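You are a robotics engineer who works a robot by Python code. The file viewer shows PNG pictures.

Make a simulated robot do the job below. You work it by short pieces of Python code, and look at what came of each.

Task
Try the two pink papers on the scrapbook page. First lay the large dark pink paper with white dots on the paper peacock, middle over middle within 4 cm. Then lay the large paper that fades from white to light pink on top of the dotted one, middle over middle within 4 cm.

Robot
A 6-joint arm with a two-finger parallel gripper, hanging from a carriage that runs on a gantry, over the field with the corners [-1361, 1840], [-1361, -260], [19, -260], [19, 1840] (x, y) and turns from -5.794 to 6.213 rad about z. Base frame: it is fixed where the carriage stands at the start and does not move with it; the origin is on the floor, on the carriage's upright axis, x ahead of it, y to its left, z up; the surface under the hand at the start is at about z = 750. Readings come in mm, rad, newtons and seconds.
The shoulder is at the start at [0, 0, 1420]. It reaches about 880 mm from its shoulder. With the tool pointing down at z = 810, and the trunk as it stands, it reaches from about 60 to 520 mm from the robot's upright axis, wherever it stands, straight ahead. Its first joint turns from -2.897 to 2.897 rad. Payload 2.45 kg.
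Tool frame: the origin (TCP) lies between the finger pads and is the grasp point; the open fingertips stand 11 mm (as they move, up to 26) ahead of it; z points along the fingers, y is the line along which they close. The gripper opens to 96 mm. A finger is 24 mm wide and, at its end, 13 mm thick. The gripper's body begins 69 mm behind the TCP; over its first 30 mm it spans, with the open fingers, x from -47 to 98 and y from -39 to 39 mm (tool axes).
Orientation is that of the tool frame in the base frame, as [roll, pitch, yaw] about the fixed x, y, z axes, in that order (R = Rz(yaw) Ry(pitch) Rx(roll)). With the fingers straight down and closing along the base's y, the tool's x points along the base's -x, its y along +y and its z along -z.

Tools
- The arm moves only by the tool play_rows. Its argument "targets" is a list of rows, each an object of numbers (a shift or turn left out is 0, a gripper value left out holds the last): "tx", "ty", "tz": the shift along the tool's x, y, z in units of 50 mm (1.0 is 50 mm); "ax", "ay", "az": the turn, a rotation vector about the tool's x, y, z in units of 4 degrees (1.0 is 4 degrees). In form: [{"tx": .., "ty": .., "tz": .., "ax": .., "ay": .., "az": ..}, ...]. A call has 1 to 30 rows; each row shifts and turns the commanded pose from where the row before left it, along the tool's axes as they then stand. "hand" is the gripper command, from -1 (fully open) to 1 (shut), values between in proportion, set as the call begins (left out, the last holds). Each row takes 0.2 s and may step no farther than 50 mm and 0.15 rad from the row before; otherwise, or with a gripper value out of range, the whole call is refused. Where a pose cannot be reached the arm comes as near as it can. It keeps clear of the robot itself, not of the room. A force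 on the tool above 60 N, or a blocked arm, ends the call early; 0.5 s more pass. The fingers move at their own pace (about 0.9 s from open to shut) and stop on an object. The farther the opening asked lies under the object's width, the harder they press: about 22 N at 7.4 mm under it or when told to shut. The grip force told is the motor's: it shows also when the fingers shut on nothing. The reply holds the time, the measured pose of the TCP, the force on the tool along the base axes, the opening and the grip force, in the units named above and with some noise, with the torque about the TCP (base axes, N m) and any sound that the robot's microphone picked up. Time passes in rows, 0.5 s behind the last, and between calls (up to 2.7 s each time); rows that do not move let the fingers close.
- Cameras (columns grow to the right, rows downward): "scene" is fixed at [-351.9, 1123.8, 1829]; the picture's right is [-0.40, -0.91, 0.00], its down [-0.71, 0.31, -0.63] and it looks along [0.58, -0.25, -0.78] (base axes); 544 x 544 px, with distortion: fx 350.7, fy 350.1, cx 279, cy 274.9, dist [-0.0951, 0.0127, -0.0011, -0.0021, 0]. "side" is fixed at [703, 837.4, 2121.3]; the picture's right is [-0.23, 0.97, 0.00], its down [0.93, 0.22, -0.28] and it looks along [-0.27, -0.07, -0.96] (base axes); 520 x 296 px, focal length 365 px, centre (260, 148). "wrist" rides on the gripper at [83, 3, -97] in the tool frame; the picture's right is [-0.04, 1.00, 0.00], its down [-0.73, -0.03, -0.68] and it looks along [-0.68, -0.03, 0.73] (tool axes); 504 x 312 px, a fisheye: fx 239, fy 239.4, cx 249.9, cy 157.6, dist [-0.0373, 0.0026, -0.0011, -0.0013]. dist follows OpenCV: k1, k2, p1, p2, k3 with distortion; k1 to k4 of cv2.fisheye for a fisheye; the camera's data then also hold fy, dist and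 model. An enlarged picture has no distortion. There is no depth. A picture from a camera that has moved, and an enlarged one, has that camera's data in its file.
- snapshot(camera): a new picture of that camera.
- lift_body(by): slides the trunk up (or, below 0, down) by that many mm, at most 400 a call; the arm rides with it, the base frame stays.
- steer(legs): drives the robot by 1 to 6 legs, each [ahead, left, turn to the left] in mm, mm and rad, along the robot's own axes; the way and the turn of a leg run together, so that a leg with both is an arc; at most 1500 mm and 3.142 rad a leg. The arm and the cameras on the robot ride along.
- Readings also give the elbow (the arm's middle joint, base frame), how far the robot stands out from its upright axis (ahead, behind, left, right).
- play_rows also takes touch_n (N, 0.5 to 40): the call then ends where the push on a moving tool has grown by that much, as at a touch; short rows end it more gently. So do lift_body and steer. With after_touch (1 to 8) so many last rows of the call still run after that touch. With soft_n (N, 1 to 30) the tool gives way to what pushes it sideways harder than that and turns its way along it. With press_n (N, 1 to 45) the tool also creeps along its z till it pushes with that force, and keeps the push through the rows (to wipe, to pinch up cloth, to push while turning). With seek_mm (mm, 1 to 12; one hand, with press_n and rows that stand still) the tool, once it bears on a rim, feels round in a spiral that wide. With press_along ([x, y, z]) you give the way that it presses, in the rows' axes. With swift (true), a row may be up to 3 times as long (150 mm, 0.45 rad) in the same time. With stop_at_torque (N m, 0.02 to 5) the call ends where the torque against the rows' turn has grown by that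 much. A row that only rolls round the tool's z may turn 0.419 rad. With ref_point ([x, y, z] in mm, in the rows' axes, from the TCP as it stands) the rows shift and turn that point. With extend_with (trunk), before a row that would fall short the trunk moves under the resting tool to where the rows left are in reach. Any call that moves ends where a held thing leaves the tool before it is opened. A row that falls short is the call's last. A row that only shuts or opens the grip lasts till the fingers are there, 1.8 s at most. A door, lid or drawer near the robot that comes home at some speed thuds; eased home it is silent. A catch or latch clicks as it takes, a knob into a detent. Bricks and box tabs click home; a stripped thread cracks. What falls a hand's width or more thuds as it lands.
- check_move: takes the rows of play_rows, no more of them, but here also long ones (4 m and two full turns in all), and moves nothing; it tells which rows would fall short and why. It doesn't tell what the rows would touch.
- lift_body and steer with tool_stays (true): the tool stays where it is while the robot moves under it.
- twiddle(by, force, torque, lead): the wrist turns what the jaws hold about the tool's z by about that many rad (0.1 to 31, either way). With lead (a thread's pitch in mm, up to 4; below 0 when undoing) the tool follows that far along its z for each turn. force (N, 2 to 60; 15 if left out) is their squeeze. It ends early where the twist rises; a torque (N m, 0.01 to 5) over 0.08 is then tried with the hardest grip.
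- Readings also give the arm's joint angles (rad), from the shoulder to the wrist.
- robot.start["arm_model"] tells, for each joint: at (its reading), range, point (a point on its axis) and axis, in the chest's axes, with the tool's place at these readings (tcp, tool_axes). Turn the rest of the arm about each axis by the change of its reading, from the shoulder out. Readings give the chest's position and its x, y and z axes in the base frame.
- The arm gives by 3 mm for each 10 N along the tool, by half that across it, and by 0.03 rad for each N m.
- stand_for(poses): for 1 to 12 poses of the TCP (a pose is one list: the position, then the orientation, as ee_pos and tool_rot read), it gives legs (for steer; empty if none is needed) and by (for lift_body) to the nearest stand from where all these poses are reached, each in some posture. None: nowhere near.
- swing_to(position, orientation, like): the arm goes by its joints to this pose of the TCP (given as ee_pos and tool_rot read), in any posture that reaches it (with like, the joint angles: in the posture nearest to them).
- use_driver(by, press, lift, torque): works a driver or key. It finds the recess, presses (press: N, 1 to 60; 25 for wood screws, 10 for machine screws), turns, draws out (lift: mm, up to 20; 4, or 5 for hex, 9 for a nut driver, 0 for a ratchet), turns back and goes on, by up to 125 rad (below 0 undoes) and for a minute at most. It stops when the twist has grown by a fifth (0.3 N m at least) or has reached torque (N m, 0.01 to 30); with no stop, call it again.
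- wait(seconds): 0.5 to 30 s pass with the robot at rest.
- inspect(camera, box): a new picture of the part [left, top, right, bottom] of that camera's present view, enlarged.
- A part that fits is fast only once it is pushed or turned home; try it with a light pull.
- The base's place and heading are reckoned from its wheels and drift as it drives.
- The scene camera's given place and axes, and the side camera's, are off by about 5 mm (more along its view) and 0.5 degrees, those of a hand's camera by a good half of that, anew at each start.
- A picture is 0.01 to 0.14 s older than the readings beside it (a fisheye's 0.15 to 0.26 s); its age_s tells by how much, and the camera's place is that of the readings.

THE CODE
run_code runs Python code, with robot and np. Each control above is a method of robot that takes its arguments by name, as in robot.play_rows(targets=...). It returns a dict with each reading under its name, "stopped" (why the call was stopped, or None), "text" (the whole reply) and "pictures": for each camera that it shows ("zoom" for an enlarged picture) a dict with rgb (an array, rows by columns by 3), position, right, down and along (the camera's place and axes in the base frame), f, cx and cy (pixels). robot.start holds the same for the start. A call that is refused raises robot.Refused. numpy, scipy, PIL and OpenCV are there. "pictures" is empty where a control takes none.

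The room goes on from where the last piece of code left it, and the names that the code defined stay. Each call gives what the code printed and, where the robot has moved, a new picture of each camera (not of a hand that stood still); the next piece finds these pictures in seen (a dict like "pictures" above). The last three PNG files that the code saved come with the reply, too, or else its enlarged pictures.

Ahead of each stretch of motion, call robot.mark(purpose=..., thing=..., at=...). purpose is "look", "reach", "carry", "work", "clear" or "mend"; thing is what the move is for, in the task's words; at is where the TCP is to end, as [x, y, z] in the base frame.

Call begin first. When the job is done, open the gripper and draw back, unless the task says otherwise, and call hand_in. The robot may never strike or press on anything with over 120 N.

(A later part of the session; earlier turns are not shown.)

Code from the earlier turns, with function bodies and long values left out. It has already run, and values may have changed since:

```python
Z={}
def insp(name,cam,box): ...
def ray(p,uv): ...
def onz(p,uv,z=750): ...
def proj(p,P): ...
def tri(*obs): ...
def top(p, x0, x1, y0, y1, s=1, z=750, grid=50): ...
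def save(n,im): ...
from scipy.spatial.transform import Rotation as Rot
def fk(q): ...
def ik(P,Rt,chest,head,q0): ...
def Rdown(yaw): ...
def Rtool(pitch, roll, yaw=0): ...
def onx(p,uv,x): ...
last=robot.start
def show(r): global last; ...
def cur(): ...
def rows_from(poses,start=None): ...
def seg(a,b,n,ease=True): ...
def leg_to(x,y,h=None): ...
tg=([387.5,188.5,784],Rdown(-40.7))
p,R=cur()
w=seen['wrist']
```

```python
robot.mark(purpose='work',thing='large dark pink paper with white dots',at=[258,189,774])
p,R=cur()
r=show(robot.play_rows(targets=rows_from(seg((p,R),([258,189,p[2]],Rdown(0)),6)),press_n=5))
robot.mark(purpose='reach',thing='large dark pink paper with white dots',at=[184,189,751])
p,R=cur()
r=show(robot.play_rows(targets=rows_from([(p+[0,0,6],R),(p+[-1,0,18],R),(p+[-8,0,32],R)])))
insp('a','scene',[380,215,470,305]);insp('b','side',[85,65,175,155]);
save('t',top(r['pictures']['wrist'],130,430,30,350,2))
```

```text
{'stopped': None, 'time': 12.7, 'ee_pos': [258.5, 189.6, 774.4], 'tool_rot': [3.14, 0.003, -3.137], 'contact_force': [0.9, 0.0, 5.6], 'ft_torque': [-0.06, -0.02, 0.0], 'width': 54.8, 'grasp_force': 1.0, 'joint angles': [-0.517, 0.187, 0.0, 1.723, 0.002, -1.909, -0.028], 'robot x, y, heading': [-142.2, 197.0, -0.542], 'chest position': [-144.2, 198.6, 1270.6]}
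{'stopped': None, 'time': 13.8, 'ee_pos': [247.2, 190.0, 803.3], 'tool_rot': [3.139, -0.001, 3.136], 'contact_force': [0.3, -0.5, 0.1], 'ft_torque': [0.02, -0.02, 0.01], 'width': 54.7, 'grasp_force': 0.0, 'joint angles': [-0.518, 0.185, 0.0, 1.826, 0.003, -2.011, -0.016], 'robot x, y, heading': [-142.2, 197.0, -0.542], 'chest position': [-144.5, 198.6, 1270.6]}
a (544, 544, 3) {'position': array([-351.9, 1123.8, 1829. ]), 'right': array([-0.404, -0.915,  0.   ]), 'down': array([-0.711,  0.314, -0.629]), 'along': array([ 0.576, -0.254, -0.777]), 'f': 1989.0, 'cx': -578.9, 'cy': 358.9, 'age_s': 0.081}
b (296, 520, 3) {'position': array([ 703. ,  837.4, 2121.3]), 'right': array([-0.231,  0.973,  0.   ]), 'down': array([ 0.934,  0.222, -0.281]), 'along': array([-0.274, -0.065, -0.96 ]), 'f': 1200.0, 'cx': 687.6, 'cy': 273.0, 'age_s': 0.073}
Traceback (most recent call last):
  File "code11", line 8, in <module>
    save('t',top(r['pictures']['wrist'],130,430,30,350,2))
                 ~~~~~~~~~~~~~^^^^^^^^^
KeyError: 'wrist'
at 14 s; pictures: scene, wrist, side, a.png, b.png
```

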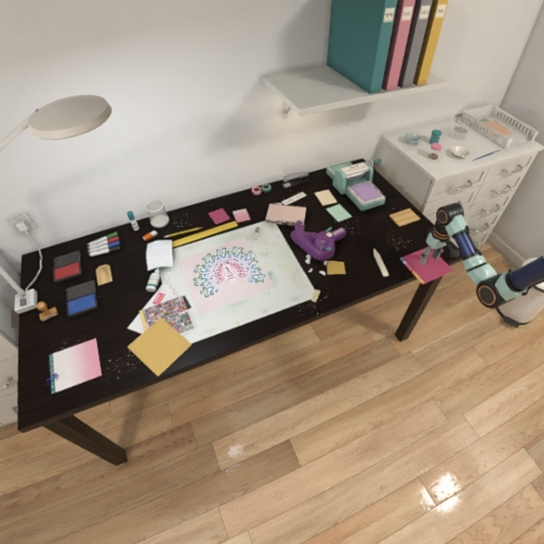

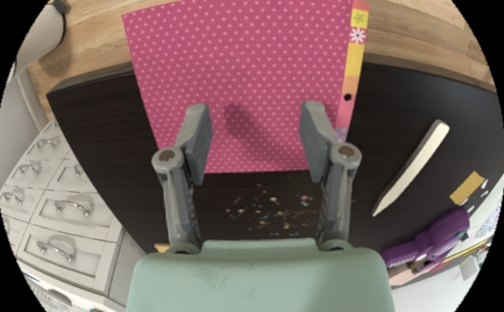

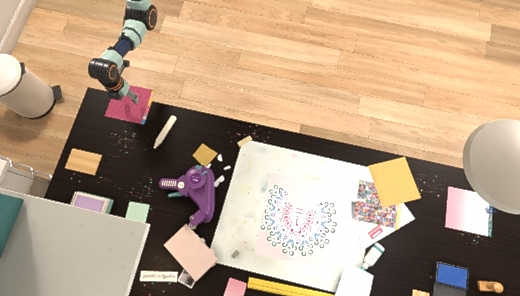

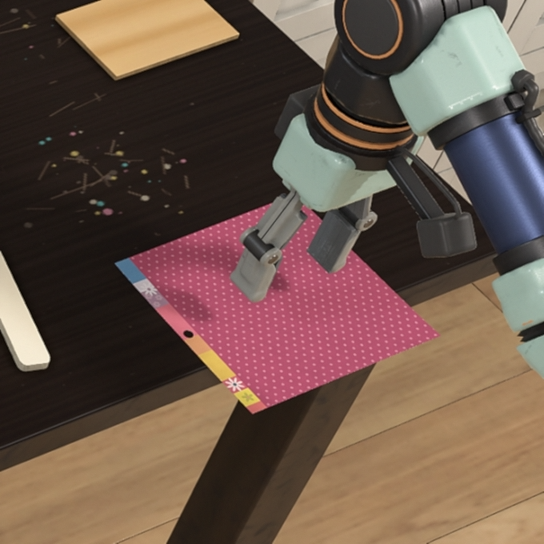

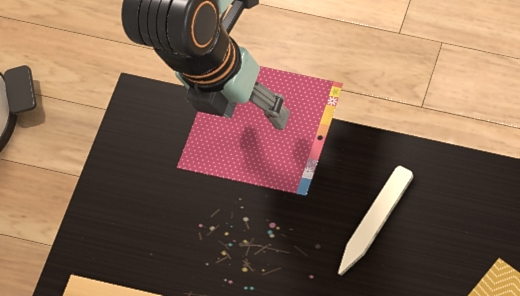

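```python
w=seen['wrist'];print(onz(w,[(122,15),(47,93),(130,70),(365,63),(490,90)]))
print(tri((Z['a'],(251,414)),(Z['b'],(343,83))),tri((Z['a'],(115,263)),(Z['b'],(307,195))))
print(onz(Z['a'],[(251,414),(115,263),(438,335)]),onz(Z['b'],[(343,83),(307,195),(177,167),(335,119)]))
save('t',top(w,130,430,30,350,2))
def hand_pts(wd):
    P=[]
    for sx in(-12,12):
        for sy in(-1,1):
            P+= [[sx,sy*wd/2,26],[sx,sy*(wd/2+13),26],[sx,sy*(wd/2+21),-24]]
    for sx in (-47,98):
        for sy in(-39,39): P+=[[sx,sy,-69],[sx,sy,-110]]
    return np.array(P,float)
def swing_path(p0,p1,roll,n=20):
    o=[]
    c1=p0+[-45,0,10];c2=p1+[0,0,58]
    for i in range(1,n+1):
        s=i/n;s=.6*s+.4*(3*s*s-2*s**3)
        P=(1-s)**3*p0+3*s*(1-s)**2*c1+3*s*s*(1-s)*c2+s**3*p1
        o.append((P,Rtool(90*(1-s),roll*s)))
    return o
path=swing_path(cur()[0],np.array([130,189,751.]),-90)
for P,R in path:
    h=hand_pts(55)@R.T+P;d=np.hypot(np.maximum(170-h[:,0],0),np.maximum(h[:,2]-750,0));print(P.round(),d.min().round(),end=' | ')
rows=rows_from(path);print(max(np.hypot(np.hypot(r['ax'],r['ay']),r['az']) for r in rows)*4/57.3)
print(robot.check_move(targets=rows)['text'])
```

```text
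[[171.783 110.283 750.   ]
 [214.477   5.418 750.   ]
 [214.289 106.567 750.   ]
 [217.01  275.459 750.   ]
 [217.316 454.14  750.   ]]
(array([172.8, 271.6, 752.1]), [2.0, 2.0]) (array([324. , 274.3, 752.4]), [1.1, 1.1])
[[174.107 272.284 750.   ]
 [325.63  273.762 750.   ]
 [177.541 106.577 750.   ]] [[170.97  268.667 750.   ]
 [322.846 272.176 750.   ]
 [324.964 105.994 750.   ]
 [219.707 274.117 750.   ]]
[243. 190. 804.] 28.0 | [237. 190. 805.] 28.0 | [231. 190. 806.] 27.0 | [224. 190. 807.] 26.0 | [216. 190. 807.] 25.0 | [207. 190. 808.] 23.0 | [198. 190. 807.] 20.0 | [189. 190. 806.] 16.0 | [180. 190. 805.] 12.0 | [172. 190. 803.] 10.0 | [163. 189. 800.] 12.0 | [156. 189. 796.] 12.0 | [149. 189. 792.] 13.0 | [143. 189. 787.] 13.0 | [139. 189. 781.] 14.0 | [135. 189. 775.] 16.0 | [133. 189. 769.] 16.0 | [131. 189. 763.] 16.0 | [130. 189. 757.] 15.0 | [130. 189. 751.] 14.0 | 0.13302999309501282
would fall short: row 16, 17, 18, 19, 20 (row 16: joint 6 at its end (1 is at the shoulder); short by 4.0 mm and 0.07 rad; another posture of the arm reaches the last pose; with extend_with the robot looks for a place from which the rows are in reach)
at 14 s; pictures: scene, wrist, side, t.png
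```

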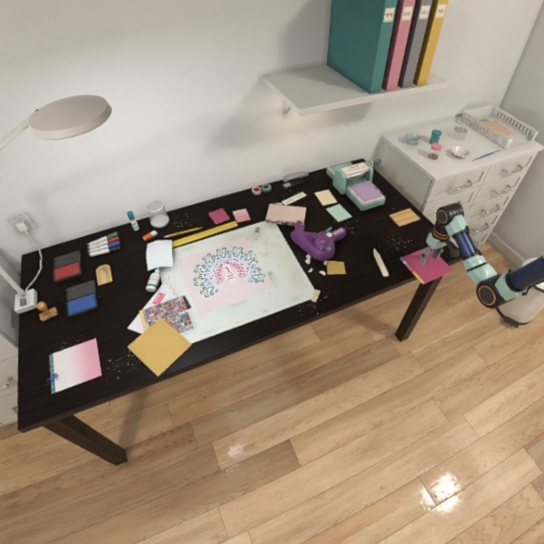

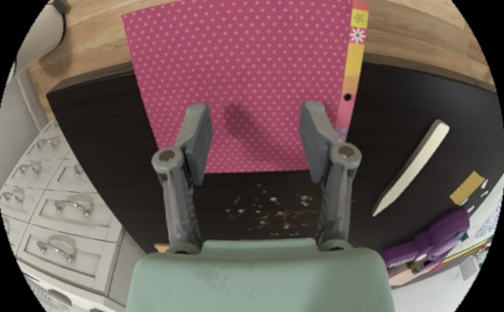

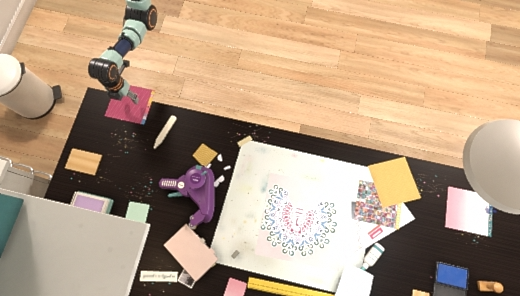

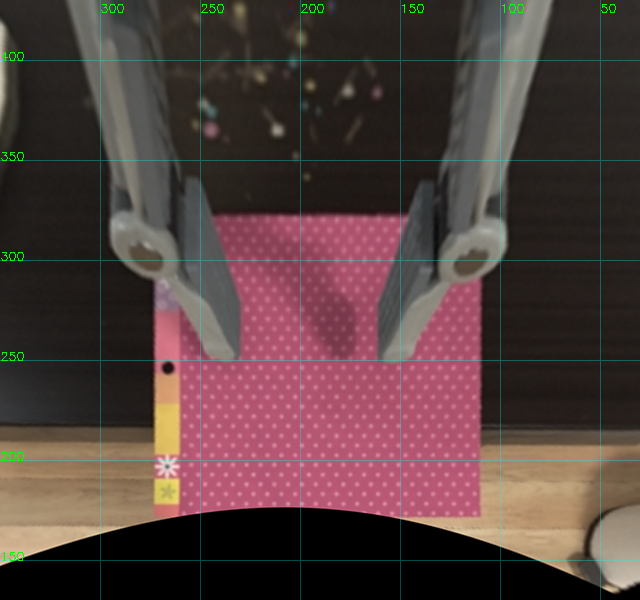

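```python
def arm_yaw():
    c=np.array(last['chest position']);p=cur()[0];return np.degrees(np.arctan2(p[1]-c[1],p[0]-c[0]))
def swing_path(p0,p1,roll,yaw,n=20):
    o=[];R0=cur()[1];dR=Rot.from_matrix(R0@Rtool(90,0,yaw).T).as_rotvec()
    u=np.array([np.cos(np.radians(yaw)),np.sin(np.radians(yaw)),0])
    c1=p0-55*u+[0,0,12];c2=p1+[0,0,64]
    for i in range(1,n+1):
        s=i/n;s=.6*s+.4*(3*s*s-2*s**3)
        P=(1-s)**3*p0+3*s*(1-s)**2*c1+3*s*s*(1-s)*c2+s**3*p1
        o.append((P,Rot.from_rotvec(dR*max(0,1-3*s)).as_matrix()@Rtool(90*(1-s),roll*s,yaw)))
    return o
yw=arm_yaw();print(yw);p0=cur()[0]
p1=np.array([130,p0[1]+(130-p0[0])*np.tan(np.radians(yw)),751.])
path=swing_path(p0,p1,-90,yw);rows=rows_from(path)
print(robot.check_move(targets=rows)['text'])
ch=np.array(last['chest position']);hd=last['robot x, y, heading'][2];q0=np.array(last['joint angles'])
q1,e,_=ik(p1,Rtool(0,-90,yw),ch,hd,[-.519,-.576,0,1.548,0,.598,-1.573]);print(q1,e)
Rc=Rot.from_euler('z',hd).as_matrix()
for s in np.linspace(0,1,11):
    P,R,_=fk(q0+(q1-q0)*s);P=Rc@P+ch;R=Rc@R
    h=hand_pts(55)@R.T+P;d=np.hypot(np.maximum(170-h[:,0],0),np.maximum(h[:,2]-750,0));print(P.round(),d.min().round(),end=' | ')
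```

```text
-1.2577598964205743
would fall short: row 16, 17 (row 16: the arm can't take that pose from this posture; short by 6.0 mm and 0.105 rad; another posture of the arm reaches the last pose; with extend_with the robot looks for a place from which the rows are in reach)
[-0.522 -0.606  0.     1.549  0.003  0.628 -1.573] 2.894838784023079e-05
[247. 190. 804.] 28.0 | [263. 190. 769.] 0.0 | [274. 189. 740.] 0.0 | [280. 189. 718.] 0.0 | [280. 190. 703.] 0.0 | [273. 190. 695.] 0.0 | [259. 190. 695.] 0.0 | [238. 190. 700.] 0.0 | [209. 191. 712.] 0.0 | [173. 192. 729.] 0.0 | [130. 193. 751.] 14.0 |
at 14 s; pictures: scene, wrist, side
```

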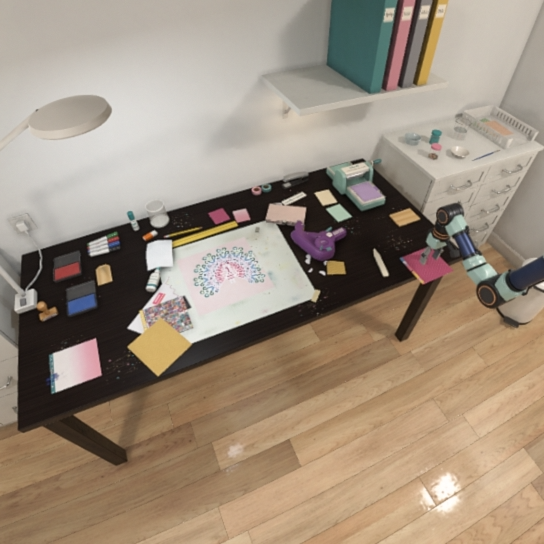

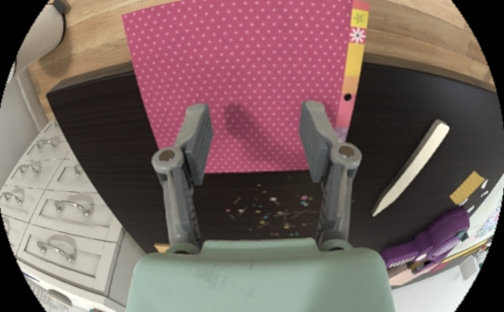

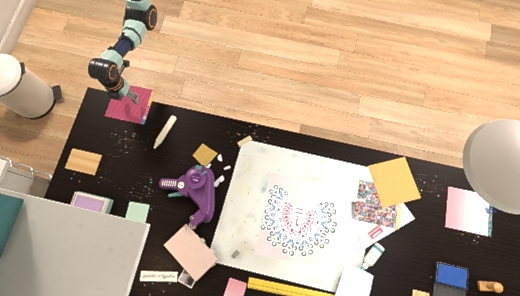

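```python
q=q0.copy()
for i,(P,R) in enumerate(path):
    q,e,_=ik(P,R,ch,hd,q);print(i+1,P.round(),q,round(e,2))
for dyaw in(-1,-.5,0,.5,1):
    for dy in(-3,-1.5,0,1.5,3):
        t=robot.check_move(targets=rows_from(swing_path(p0,p1+[0,dy,0],-90,yw+dyaw)))['text'];print(dyaw,dy,t[:150])
```

```text
1 [242. 190. 804.] [-0.518  0.141  0.     1.883  0.004 -1.974 -0.066] 0.0
2 [235. 190. 806.] [-0.518  0.089  0.     1.95   0.004 -1.928 -0.125] 0.0
3 [228. 190. 807.] [-0.518  0.028  0.     2.019  0.004 -1.869 -0.191] 0.0
4 [220. 191. 808.] [-0.518 -0.039  0.     2.087  0.004 -1.794 -0.263] 0.0
5 [212. 191. 809.] [-0.518 -0.115  0.     2.149  0.004 -1.701 -0.34 ] 0.0
6 [203. 191. 809.] [-0.519 -0.196  0.     2.203  0.002 -1.589 -0.422] 0.0
7 [194. 191. 809.] [-0.52  -0.283  0.     2.246  0.    -1.456 -0.507] 0.0
8 [185. 191. 809.] [-0.52  -0.371  0.     2.273 -0.    -1.304 -0.598] 0.0
9 [176. 192. 808.] [-0.52  -0.458  0.     2.283 -0.    -1.134 -0.691] 0.0
10 [168. 192. 806.] [-0.521 -0.538  0.     2.275 -0.    -0.952 -0.785] 0.0
11 [160. 192. 803.] [-0.521 -0.606  0.     2.248 -0.001 -0.762 -0.879] 0.0
12 [153. 192. 799.] [-0.521 -0.66   0.     2.204 -0.001 -0.571 -0.971] 0.0
13 [147. 192. 795.] [-0.521 -0.697  0.     2.145 -0.002 -0.384 -1.062] 0.0
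14 [142. 192. 790.] [-0.521 -0.717  0.     2.073 -0.005 -0.204 -1.147] 0.0
15 [138. 192. 784.] [-0.521 -0.722  0.     1.993 -0.033 -0.034 -1.204] 0.0
16 [135. 192. 777.] [-0.521 -0.714  0.     1.906  0.01   0.125 -1.327] 0.0
17 [132. 193. 771.] [-0.522 -0.695  0.     1.815  0.006  0.272 -1.396] 0.0
18 [131. 193. 764.] [-0.522 -0.669  0.     1.723  0.004  0.405 -1.462] 0.0
19 [130. 193. 757.] [-0.522 -0.638  0.     1.633  0.003  0.524 -1.522] 0.0
20 [130. 193. 751.] [-0.522 -0.606  0.     1.549  0.003  0.628 -1.573] 0.0
-1 -3 every row is in reach
-1 -1.5 every row is in reach
-1 0 would fall short: row 16 (row 16: the arm can't take that pose from this posture; short by 5.0 mm and 0.105 rad; another posture of the arm reaches th
-1 1.5 would fall short: row 16, 17, 18, 19, 20 (row 16: the arm can't take that pose from this posture; short by 6.0 mm and 0.105 rad; another posture of th
-1 3 would fall short: row 16, 17, 18, 19, 20 (row 16: the arm can't take that pose from this posture; short by 6.0 mm and 0.105 rad; another posture of th
-0.5 -3 would fall short: row 16, 17 (row 16: the arm can't take that pose from this posture; short by 6.0 mm and 0.105 rad; another posture of the arm reache
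-0.5 -1.5 would fall short: row 16 (row 16: the arm can't take that pose from this posture; short by 4.0 mm and 0.07 rad; another posture of the arm reaches the
-0.5 0 every row is in reach
-0.5 1.5 every row is in reach
-0.5 3 would fall short: row 16, 17, 18 (row 16: the arm can't take that pose from this posture; short by 6.0 mm and 0.105 rad; another posture of the arm re
0 -3 would fall short: row 16, 17, 18, 19, 20 (row 16: the arm can't take that pose from this posture; short by 5.0 mm and 0.087 rad; another posture of th
0 -1.5 would fall short: row 16 (row 16: the arm can't take that pose from this posture; short by 4.0 mm and 0.052 rad; another posture of the arm reaches th
0 0 would fall short: row 16, 17 (row 16: the arm can't take that pose from this posture; short by 6.0 mm and 0.105 rad; another posture of the arm reache
0 1.5 every row is in reach
0 3 every row is in reach
0.5 -3 would fall short: row 16, 17, 18, 19, 20 (row 16: the arm can't take that pose from this posture; short by 5.0 mm and 0.087 rad; another posture of th
0.5 -1.5 would fall short: row 16, 17, 18, 19, 20 (row 16: the arm can't take that pose from this posture; short by 5.0 mm and 0.087 rad; another posture of th
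0.5 0 would fall short: row 16, 17, 18, 19, 20 (row 16: the arm can't take that pose from this posture; short by 5.0 mm and 0.087 rad; another posture of th
0.5 1.5 would fall short: row 16, 17, 18, 19, 20 (row 16: the arm can't take that pose from this posture; short by 6.0 mm and 0.105 rad; another posture of th
0.5 3 would fall short: row 16, 17 (row 16: the arm can't take that pose from this posture; short by 6.0 mm and 0.105 rad; another posture of the arm reache
1 -3 would fall short: row 16, 17, 18, 19, 20 (row 16: joint 6 at its end (1 is at the shoulder); short by 4.0 mm and 0.07 rad; another posture of the arm 
1 -1.5 would fall short: row 16, 17, 18, 19, 20 (row 16: joint 6 at its end (1 is at the shoulder); short by 4.0 mm and 0.07 rad; another posture of the arm 
1 0 would fall short: row 16, 17, 18, 19, 20 (row 16: the arm can't take that pose from this posture; short by 5.0 mm and 0.087 rad; another posture of th
1 1.5 would fall short: row 16, 17, 18, 19, 20 (row 16: the arm can't take that pose from this posture; short by 5.0 mm and 0.087 rad; another posture of th
1 3 would fall short: row 16, 17, 18, 19, 20 (row 16: the arm can't take that pose from this posture; short by 5.0 mm and 0.087 rad; another posture of th
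at 14 s; pictures: scene, wrist, side
```

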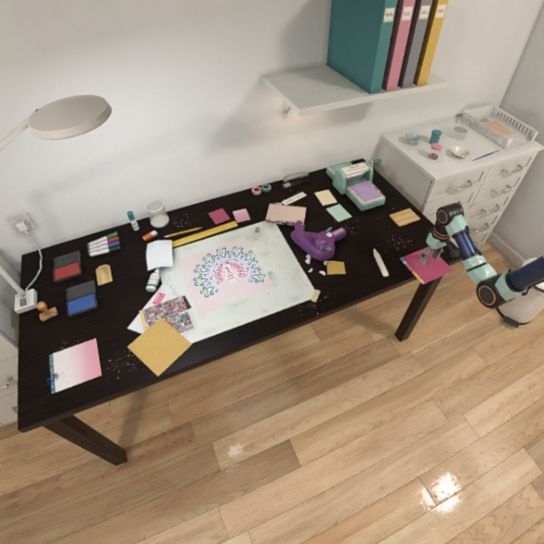

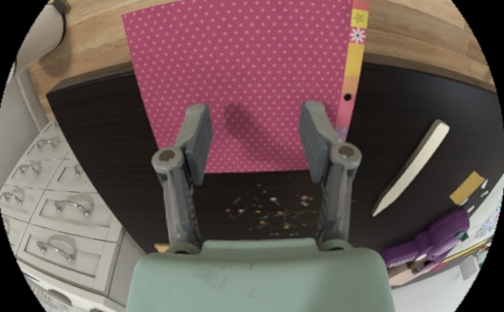

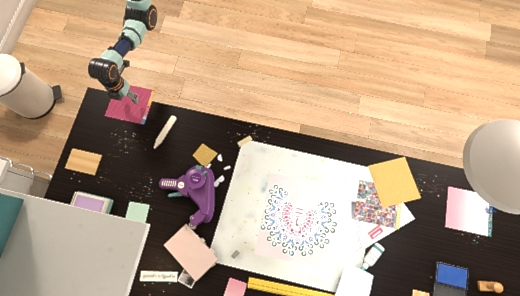

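```python
def best_swing(p0,p1,roll,yaw,n=19):
    ok=[dy for dy in np.arange(-8,8.1,.5) if 'every row is in reach' in robot.check_move(targets=rows_from(swing_path(p0,p1+[0,dy,0],roll,yaw,n)))['text']]
    print('ok dy',ok); return rows_from(swing_path(p0,p1+[0,np.median(ok),0],roll,yaw,n))
rows=best_swing(p0,p1,-90,yw-.5)
assert 'every row is in reach' in robot.check_move(targets=rows)['text']
robot.mark(purpose='reach',thing='large dark pink paper with white dots',at=[184,190,751])
r=show(robot.play_rows(targets=rows,hand=0.375))
print(cur())
insp('a','scene',[390,225,480,315]);insp('b','side',[85,45,175,135]);insp('c','wrist',[170,40,350,200]);
```

```text
ok dy [np.float64(-2.0), np.float64(-1.5), np.float64(-1.0), np.float64(-0.5), np.float64(0.0), np.float64(0.5), np.float64(1.0), np.float64(1.5), np.float64(2.0), np.float64(2.5), np.float64(3.0)]
{'stopped': None, 'time': 18.0, 'ee_pos': [131.3, 190.6, 750.2], 'tool_rot': [-1.57, -0.001, -1.602], 'contact_force': [-0.4, -0.6, -0.8], 'ft_torque': [0.03, -0.05, 0.02], 'width': 29.5, 'grasp_force': 0.0, 'joint angles': [-0.524, -0.606, 0.0, 1.552, 0.019, 0.627, -1.588], 'robot x, y, heading': [-142.2, 197.0, -0.542], 'chest position': [-144.6, 198.5, 1270.6]}
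(array([131.3, 190.6, 750.2]), array([[-0.031,  0.001,  1.   ],
       [-1.   , -0.001, -0.031],
       [ 0.001, -1.   ,  0.001]]))
a (544, 544, 3) {'position': array([-351.9, 1123.8, 1829. ]), 'right': array([-0.404, -0.915,  0.   ]), 'down': array([-0.711,  0.314, -0.629]), 'along': array([ 0.576, -0.254, -0.777]), 'f': 1975.7, 'cx': -632.7, 'cy': 299.7, 'age_s': 0.088}
b (296, 520, 3) {'position': array([ 703. ,  837.4, 2121.3]), 'right': array([-0.231,  0.973,  0.   ]), 'down': array([ 0.934,  0.222, -0.281]), 'along': array([-0.274, -0.065, -0.96 ]), 'f': 1200.0, 'cx': 687.6, 'cy': 338.8, 'age_s': 0.08}
c (504, 504, 3) {'position': array([ 30.7, 111.6, 747.5]), 'right': array([ 0.002,  0.039, -0.999]), 'down': array([-0.658,  0.752,  0.028]), 'along': array([0.753, 0.658, 0.027]), 'f': 569.0, 'cx': 219.9, 'cy': 363.6, 'age_s': 0.249}
at 18 s; pictures: scene, wrist, side, a.png, b.png, c.png
```

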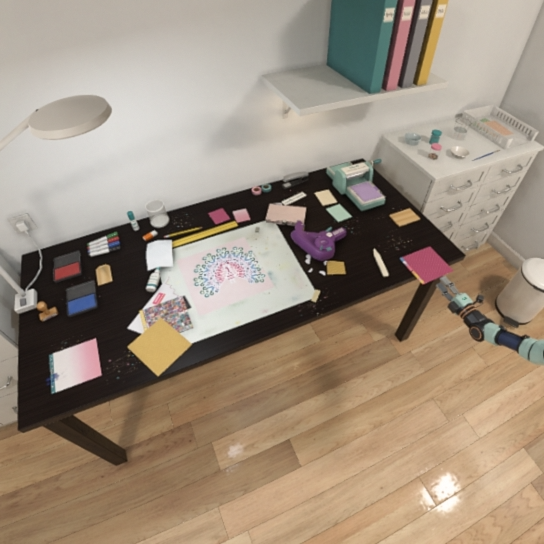

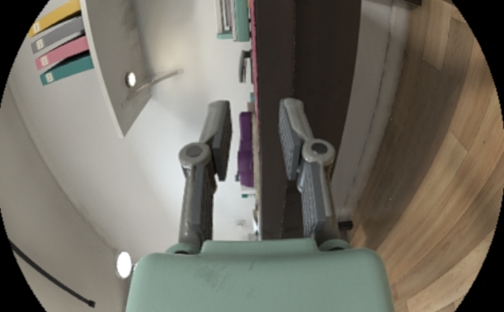

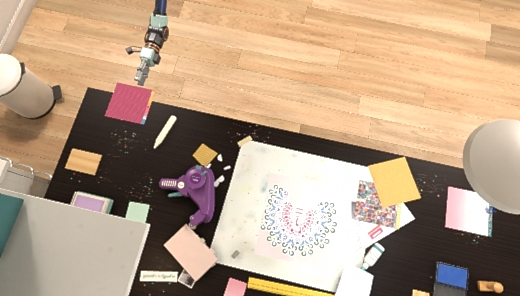

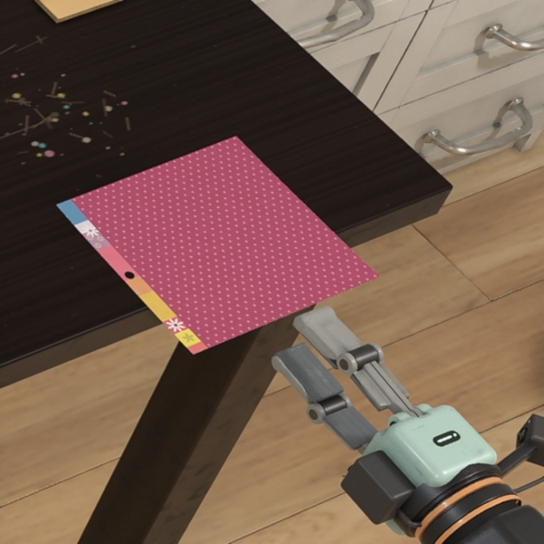

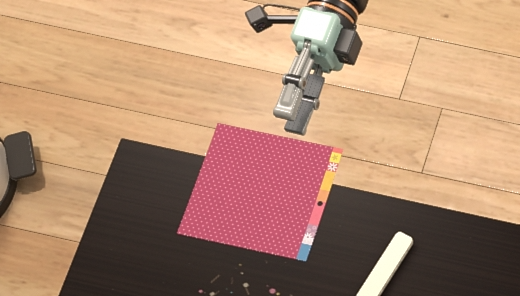

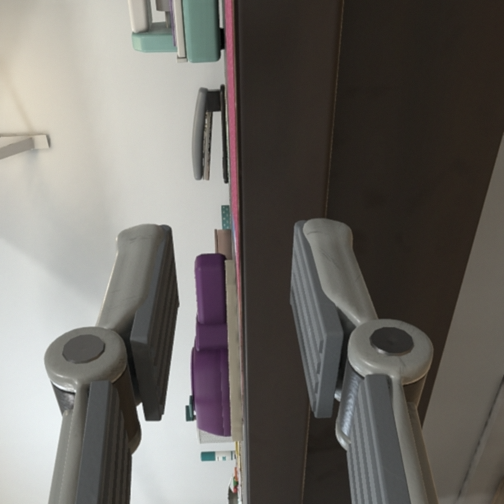

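```python
print(onx(Z['c'],[(232,225),(226,20)],172))
p,R=cur();yw=np.degrees(np.arctan2(R[1,2],R[0,2]))
r=show(robot.play_rows(targets=rows_from(seg((p,R),([178,189.2,751.3],Rtool(0,-90,yw)),5))))
r=show(robot.play_rows(targets=[{}]*2,hand=1))
insp('a','scene',[390,225,480,315]);insp('c','wrist',[170,40,350,200]);
```

```text
[[172.    185.168 747.35 ]
 [172.    136.659 747.436]]
{'stopped': None, 'time': 19.4, 'ee_pos': [176.6, 190.0, 753.8], 'tool_rot': [-1.571, -0.001, -1.597], 'contact_force': [-0.2, -0.2, 0.2], 'ft_torque': [-0.03, -0.02, -0.02], 'width': 29.5, 'grasp_force': 0.1, 'joint angles': [-0.515, -0.508, 0.0, 1.529, 0.003, 0.55, -1.574], 'robot x, y, heading': [-142.2, 197.0, -0.542], 'chest position': [-144.7, 198.6, 1270.6]}
{'stopped': None, 'time': 20.4, 'ee_pos': [176.8, 190.0, 753.8], 'tool_rot': [-1.571, -0.001, -1.597], 'contact_force': [1.1, 0.1, 0.6], 'ft_torque': [0.0, -0.01, 0.01], 'width': 1.6, 'grasp_force': 21.9, 'joint angles': [-0.515, -0.508, 0.0, 1.529, 0.003, 0.55, -1.574], 'robot x, y, heading': [-142.2, 197.0, -0.542], 'chest position': [-144.6, 198.6, 1270.6]}
a (544, 544, 3) {'position': array([-351.9, 1123.8, 1829. ]), 'right': array([-0.404, -0.915,  0.   ]), 'down': array([-0.711,  0.314, -0.629]), 'along': array([ 0.576, -0.254, -0.777]), 'f': 1975.7, 'cx': -632.7, 'cy': 299.7, 'age_s': 0.076}
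c (504, 504, 3) {'position': array([ 78.1, 110.9, 749.8]), 'right': array([ 0.001,  0.04 , -0.999]), 'down': array([-0.657,  0.753,  0.029]), 'along': array([0.754, 0.657, 0.027]), 'f': 569.0, 'cx': 219.9, 'cy': 363.6, 'age_s': 0.236}
at 20 s; pictures: scene, wrist, side, a.png, c.png
```

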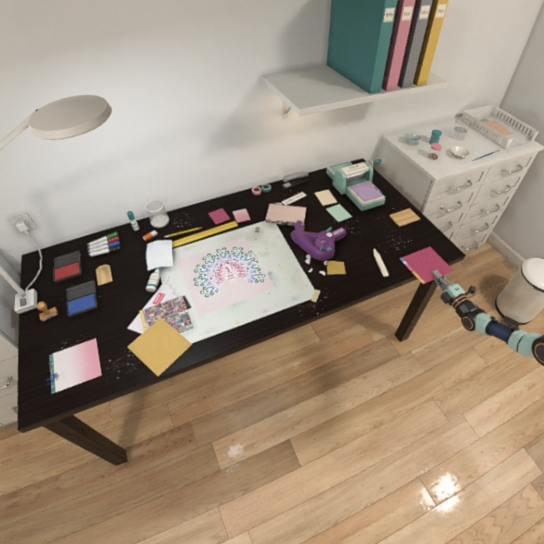

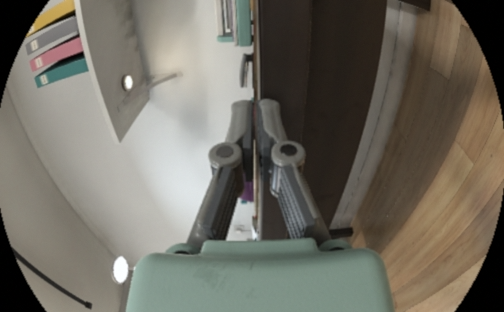

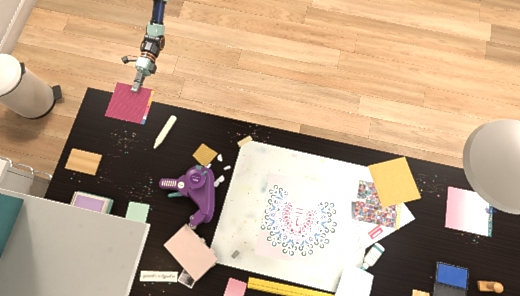

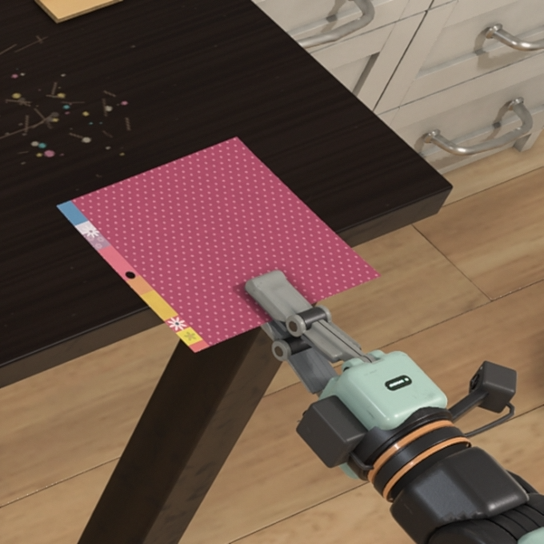

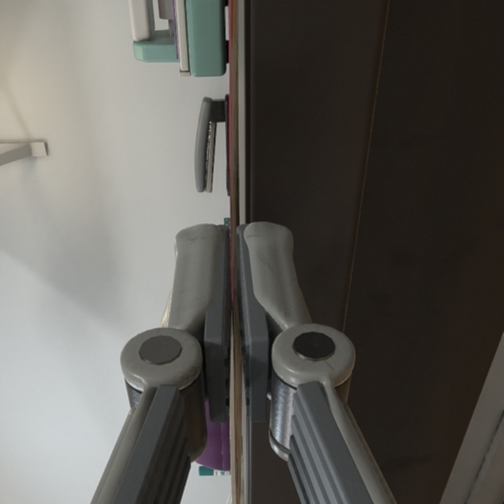

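```python
save('t1',top(Z['sc_pea'],380,730,780,1140,2.5,z=752));save('t2',top(Z['si_pea'],380,730,780,1140,2.5,z=752))
print(onz(Z['a'],[(57,206),(237,137),(380,275),(193,352)],753))
```

```text
[[322.36  276.752 753.   ]
 [325.034 111.201 753.   ]
 [176.018 107.106 753.   ]
 [173.969 272.452 753.   ]]
at 20 s; pictures: t1.png, t2.png
```

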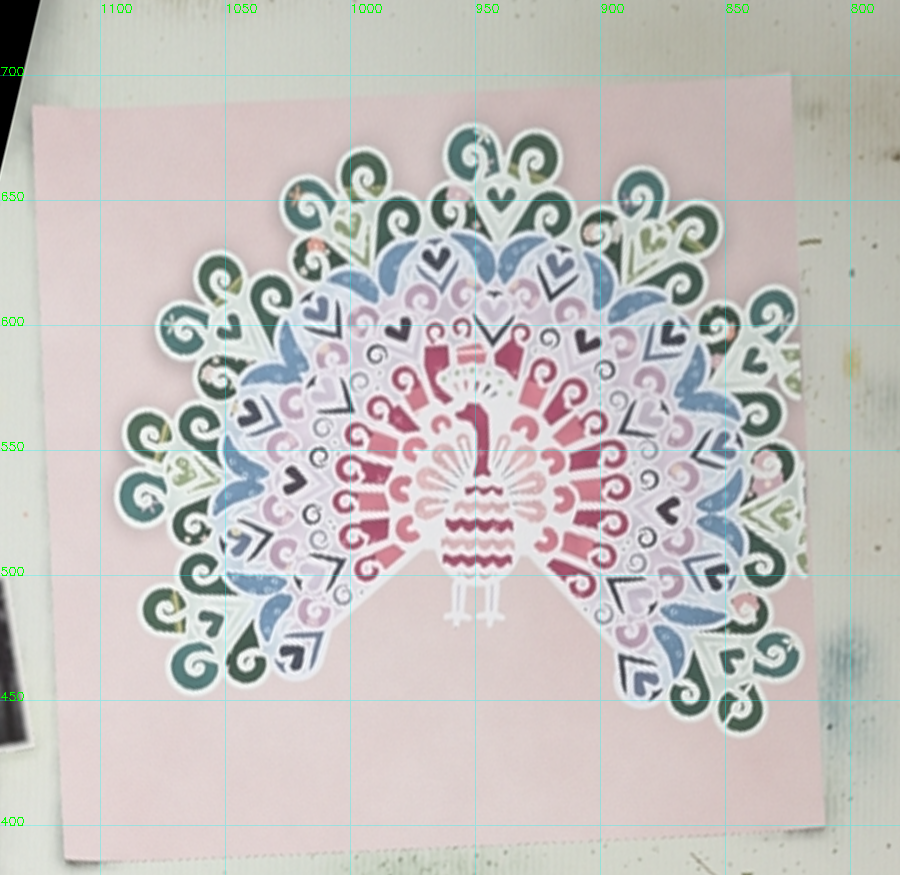

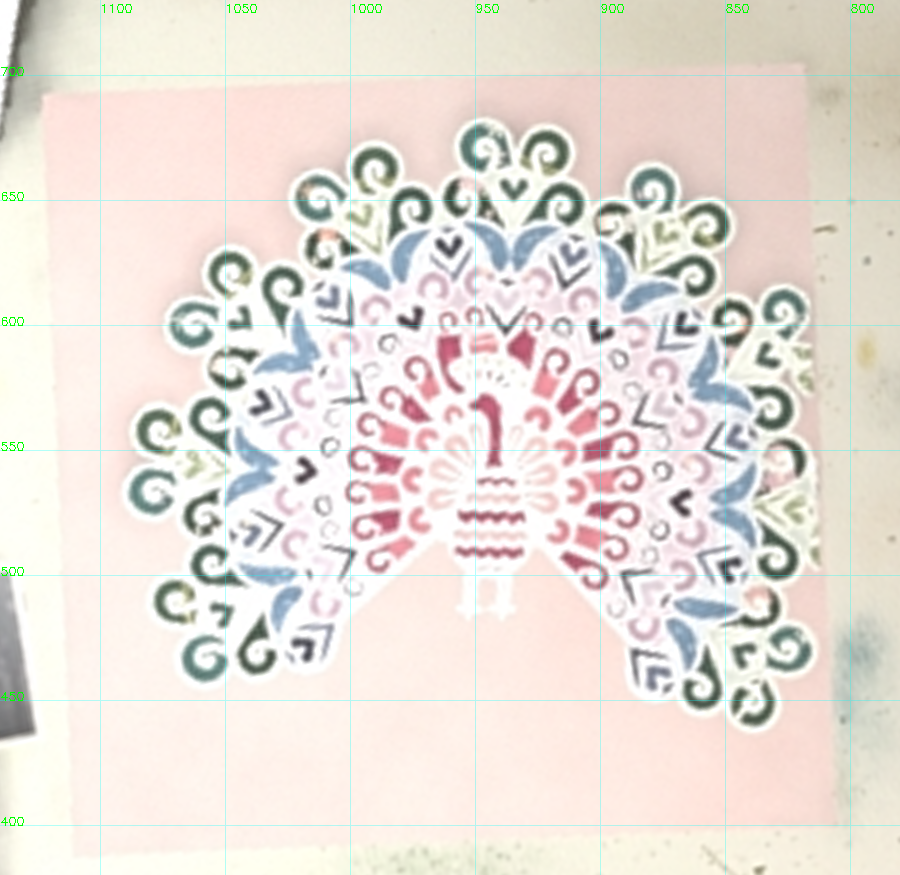

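```python
robot.mark(purpose='carry',thing='large dark pink paper with white dots',at=[490,954,797])
p,R=cur();u=R[:,2].copy();u[2]=0
pts=[(0,4),(2,13),(8,28),(19,45),(34,60),(48,70),(56,74)]
rows=rows_from([(p+u*a+[0,0,b],R) for a,b in pts])
r=show(robot.play_rows(targets=rows))
if r['stopped'] is None:
    x,y,h=last['robot x, y, heading']
    show(robot.steer(legs=[leg_to(x,y+772)]))
insp('a','scene',[175,220,335,380]);insp('b','side',[230,90,400,280]);
```

```text
{'stopped': None, 'time': 22.4, 'ee_pos': [234.3, 188.3, 828.0], 'tool_rot': [-1.571, -0.001, -1.597], 'contact_force': [0.7, -0.1, -0.6], 'ft_torque': [0.01, 0.01, -0.01], 'width': 1.6, 'grasp_force': 21.3, 'joint angles': [-0.517, -0.475, 0.0, 1.796, 0.016, 0.248, -1.587], 'robot x, y, heading': [-142.2, 197.0, -0.542], 'chest position': [-144.7, 198.6, 1270.6]}
{'stopped': None, 'time': 26.6, 'ee_pos': [245.7, 962.3, 828.2], 'tool_rot': [-1.572, -0.001, -1.616], 'contact_force': [-0.7, -0.3, -0.4], 'ft_torque': [0.02, -0.01, 0.03], 'width': 1.6, 'grasp_force': 22.2, 'joint angles': [-0.517, -0.475, 0.0, 1.796, 0.014, 0.25, -1.585], 'robot x, y, heading': [-133.9, 978.3, -0.558], 'chest position': [-130.5, 978.2, 1270.2]}
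a (544, 544, 3) {'position': array([-351.9, 1123.8, 1829. ]), 'right': array([-0.404, -0.915,  0.   ]), 'down': array([-0.711,  0.314, -0.629]), 'along': array([ 0.576, -0.254, -0.777]), 'f': 1173.8, 'cx': 353.5, 'cy': 185.5, 'age_s': 0.096}
b (296, 520, 3) {'position': array([ 703. ,  837.4, 2121.3]), 'right': array([-0.231,  0.973,  0.   ]), 'down': array([ 0.934,  0.222, -0.281]), 'along': array([-0.274, -0.065, -0.96 ]), 'f': 568.4, 'cx': 174.3, 'cy': 90.4, 'age_s': 0.091}
at 27 s; pictures: scene, wrist, side, a.png, b.png
```

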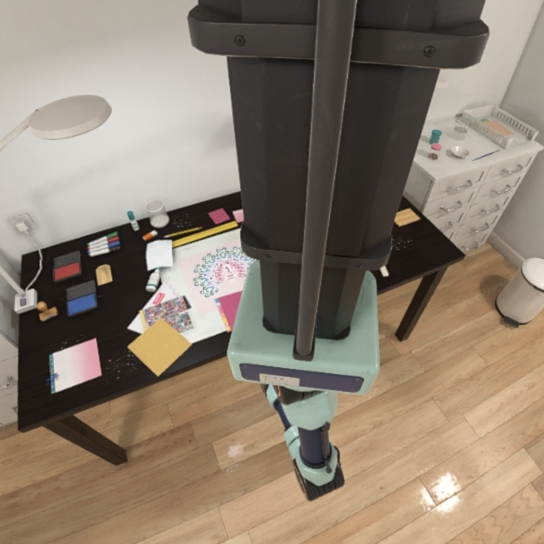

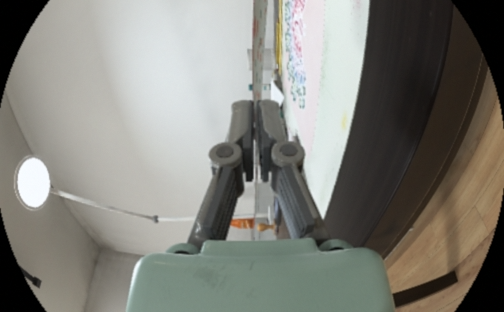

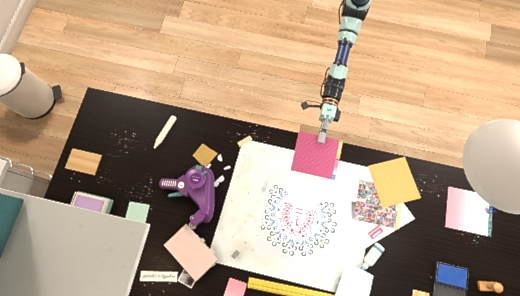

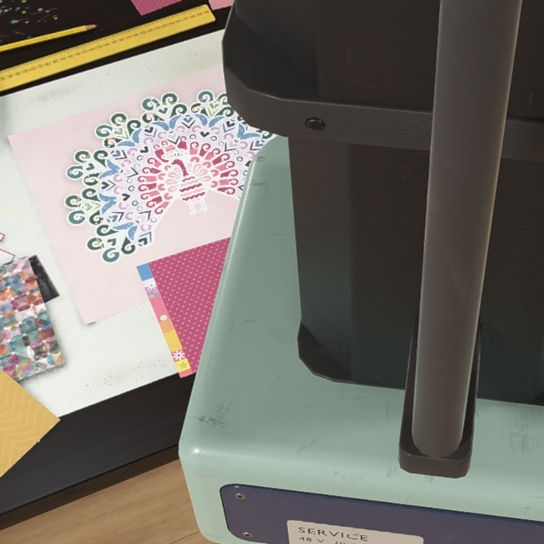

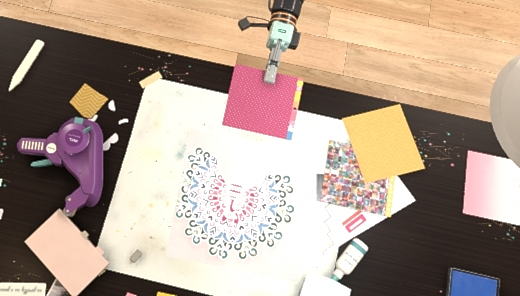

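```python
insp('b','side',[280,110,360,190]);insp('c','wrist',[200,0,380,160])
print(onz(Z['a'],[(136,266),(180,378)],828))
save('t1',top(Z['b'],190,440,840,1090,3,z=828))
```

```text
b (296, 520, 3) {'position': array([ 703. ,  837.4, 2121.3]), 'right': array([-0.231,  0.973,  0.   ]), 'down': array([ 0.934,  0.222, -0.281]), 'along': array([-0.274, -0.065, -0.96 ]), 'f': 1350.0, 'cx': 38.0, 'cy': 140.6, 'age_s': 0.091}
c (504, 504, 3) {'position': array([144.9, 885.1, 825.2]), 'right': array([ 0.002,  0.039, -0.999]), 'down': array([-0.645,  0.764,  0.028]), 'along': array([0.764, 0.644, 0.027]), 'f': 491.5, 'cx': 125.7, 'cy': 477.6, 'age_s': 0.227}
[[ 382.276 1046.849  828.   ]
 [ 237.86  1047.161  828.   ]]
at 27 s; pictures: b.png, c.png, t1.png
```

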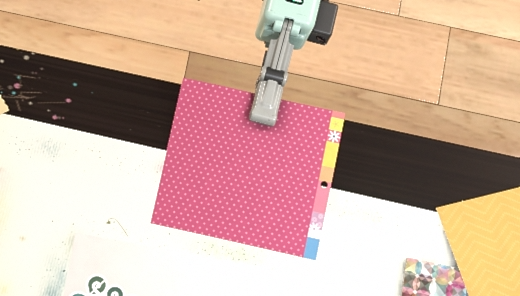

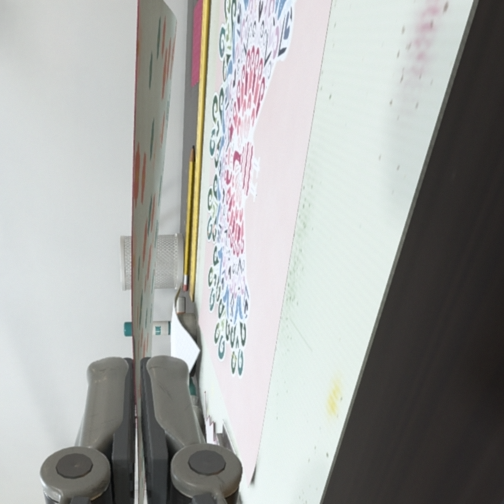

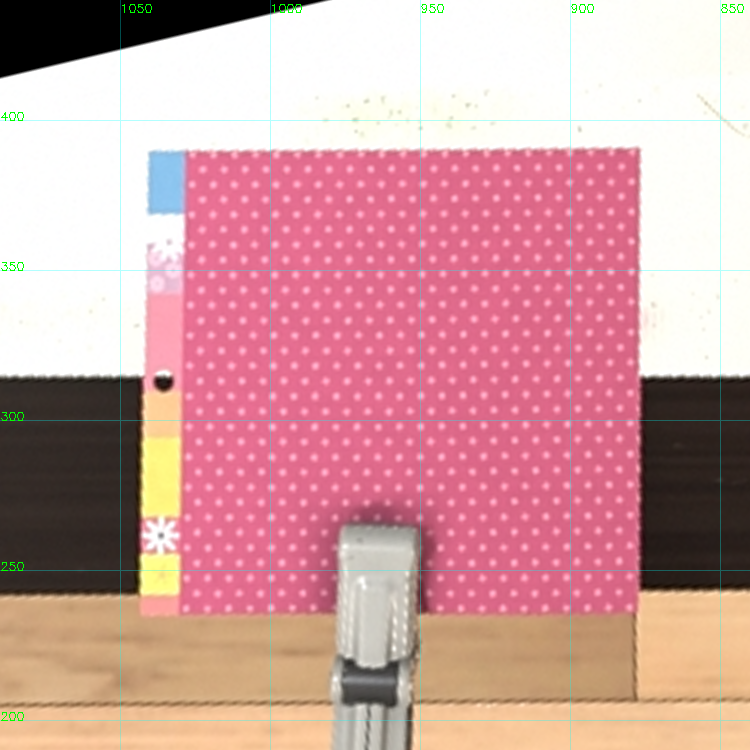

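```python
print(tri((Z['a'],(136,266)),(Z['b'],(315,260))),onx(Z['c'],[(176,16)],392))
print('feet',tri((Z['c'],(255,181)),(Z['sc_pea'],(289,309))),onx(Z['c'],[(255,181)],485))
def about(c,deg,P,R):
    Rz=Rot.from_euler('z',deg,degrees=True).as_matrix();return c+Rz@(P-c),Rz@R
def lay_path(x1,y1,z1,pitch,n,dy=0):
    p,R=cur();c=np.array(last['chest position']);u=R[:,2].copy();u[2]=0;u/=np.linalg.norm(u);side=np.cross([0,0,1],u)
    L=np.hypot(x1-c[0],y1-c[1])-np.hypot(*(p-c)[:2]);e=p+u*L
    dyaw=np.degrees(np.arctan2(y1-c[1],x1-c[0])-np.arctan2(e[1]-c[1],e[0]-c[0]));o=[]
    for i in range(1,n+1):
        s=i/n;s=.25*s+.75*(3*s*s-2*s**3)
        P=p+u*L*s+[0,0,(z1-p[2])*s**3]+side*dy*s
        o.append(about(c,dyaw*s,P,Rot.from_rotvec(side*np.radians(pitch)*s).as_matrix()@R))
    return o
def joints_along(path):
    q=np.array(last['joint angles'])
    for i,(P,R) in enumerate(path):
        q,e,pts=ik(P,R,np.array(last['chest position']),last['robot x, y, heading'][2],q);print(i+1,P.round(1),q,round(e,2))
joints_along(lay_path(498,955,808,16,14))
for n in(13,14,15): print(n,[dy for dy in range(-6,7) if 'every row' in robot.check_move(targets=rows_from(lay_path(498,955,808,16,n,dy)))['text']])
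```

```text
(array([ 388.1, 1043.8,  819.1]), [2.4, 2.4]) [[392.    872.63  806.834]]
feet (array([486.6, 946.2, 748.8]), [4.0, 4.0]) [[485.    942.134 750.66 ]]
1 [253.  962.  828.2] [-0.52  -0.461  0.     1.795  0.033  0.228 -1.604] 0.0
2 [265.2 961.6 828.2] [-0.52  -0.431  0.     1.788  0.036  0.192 -1.607] 0.0
3 [281.6 961.1 828.1] [-0.52  -0.39   0.     1.776  0.043  0.145 -1.615] 0.0
4 [301.2 960.4 828. ] [-0.52  -0.34   0.     1.757  0.062  0.091 -1.633] 0.0
5 [323.4 959.7 827.6] [-0.52  -0.283  0.     1.731  0.144  0.036 -1.715] 0.0
6 [347.2 959.  826.9] [-0.52  -0.219  0.     1.696 -0.21  -0.02  -1.361] 0.03
7 [371.8 958.2 825.7] [-0.52  -0.151  0.     1.65  -0.06  -0.069 -1.511] 0.0
8 [396.5 957.5 823.9] [-0.521 -0.082  0.     1.596 -0.034 -0.112 -1.538] 0.0
9 [420.3 956.9 821.5] [-0.521 -0.013  0.     1.533 -0.024 -0.145 -1.547] 0.0
10 [442.5 956.3 818.6] [-0.521  0.054  0.     1.466 -0.019 -0.168 -1.552] 0.0
11 [462.1 955.8 815.4] [-0.522  0.114  0.     1.397 -0.017 -0.181 -1.555] 0.0
12 [478.5 955.4 812.3] [-0.522  0.167  0.     1.332 -0.015 -0.187 -1.556] 0.0
13 [490.7 955.2 809.7] [-0.522  0.207  0.     1.279 -0.015 -0.188 -1.556] 0.0
14 [498. 955. 808.] [-0.522  0.232  0.     1.245 -0.015 -0.187 -1.557] 0.0
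13 [-6, -5, -4, -3, -2, -1]
14 [-6, -5, -4, -3, -2, -1, 3, 4]
15 [-6, -5, -4, -3, -2, -1]
at 27 s; pictures: scene, wrist, side
```

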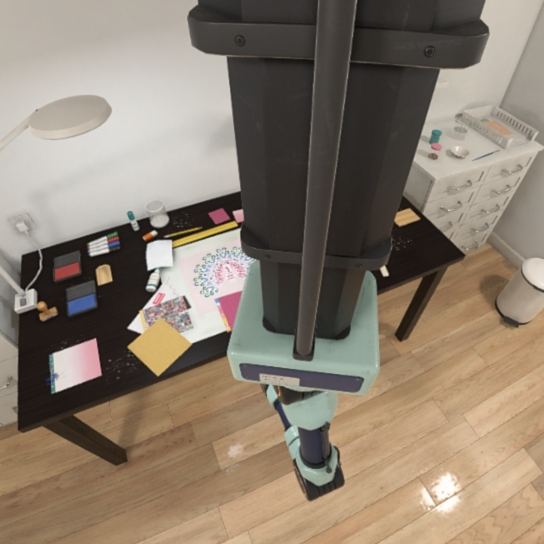

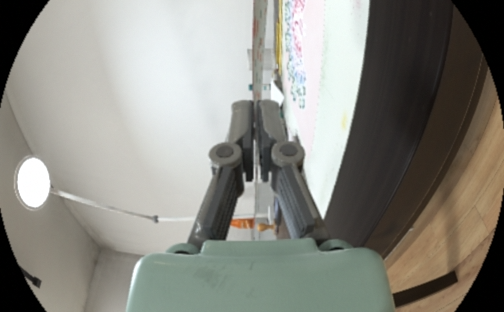

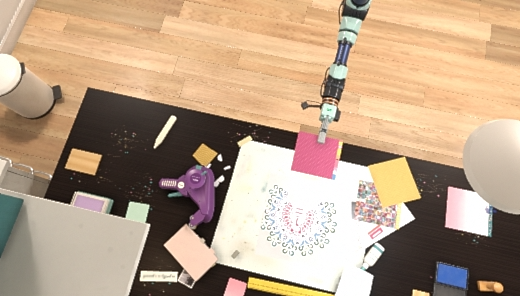

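```python
def lay_rows(x1,y1,zhi,zlo,pitch,n,dy):
    path=lay_path(x1,y1,zhi,pitch,n,dy);P,R=path[-1]
    path[-1]=(P-[0,0,2],R)
    path+=[(P+[0,0,(zlo-zhi)*s],R) for s in(.3,.56,.8,.94,1)]
    return rows_from(path)
ok=[dy for dy in range(-9,4) if 'every row' in robot.check_move(targets=lay_rows(498,958,824,792,16,14,dy))['text']];print(ok)
assert -3 in ok and -4 in ok
r=show(robot.play_rows(targets=lay_rows(498,958,824,792,16,14,-3.5)))
insp('b','side',[245,160,355,270]);insp('c','wrist',[190,0,400,260])
save('t1',top(Z['b'],380,730,780,1140,2.5,z=770))
```

```text
[-9, -8, -7, -6, -5, -4, -3, -2, -1]
{'stopped': None, 'time': 31.0, 'ee_pos': [498.9, 956.9, 792.1], 'tool_rot': [-1.846, 0.001, -1.609], 'contact_force': [0.8, -0.4, 0.0], 'ft_torque': [0.0, -0.02, 0.0], 'width': 1.6, 'grasp_force': 21.9, 'joint angles': [-0.522, 0.248, 0.0, 1.168, -0.002, -0.12, -1.566], 'robot x, y, heading': [-133.9, 978.6, -0.558], 'chest position': [-130.6, 978.6, 1270.2]}
b (296, 520, 3) {'position': array([ 703. ,  837.4, 2121.3]), 'right': array([-0.231,  0.973,  0.   ]), 'down': array([ 0.934,  0.222, -0.281]), 'along': array([-0.274, -0.065, -0.96 ]), 'f': 981.8, 'cx': 152.4, 'cy': -32.3, 'age_s': 0.102}
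c (504, 504, 3) {'position': array([401.4, 878. , 816. ]), 'right': array([-0.27 ,  0.051, -0.962]), 'down': array([-0.617,  0.757,  0.213]), 'along': array([ 0.739,  0.651, -0.173]), 'f': 326.3, 'cx': 148.3, 'cy': 323.3, 'age_s': 0.237}
at 31 s; pictures: scene, wrist, side, b.png, c.png, t1.png
```

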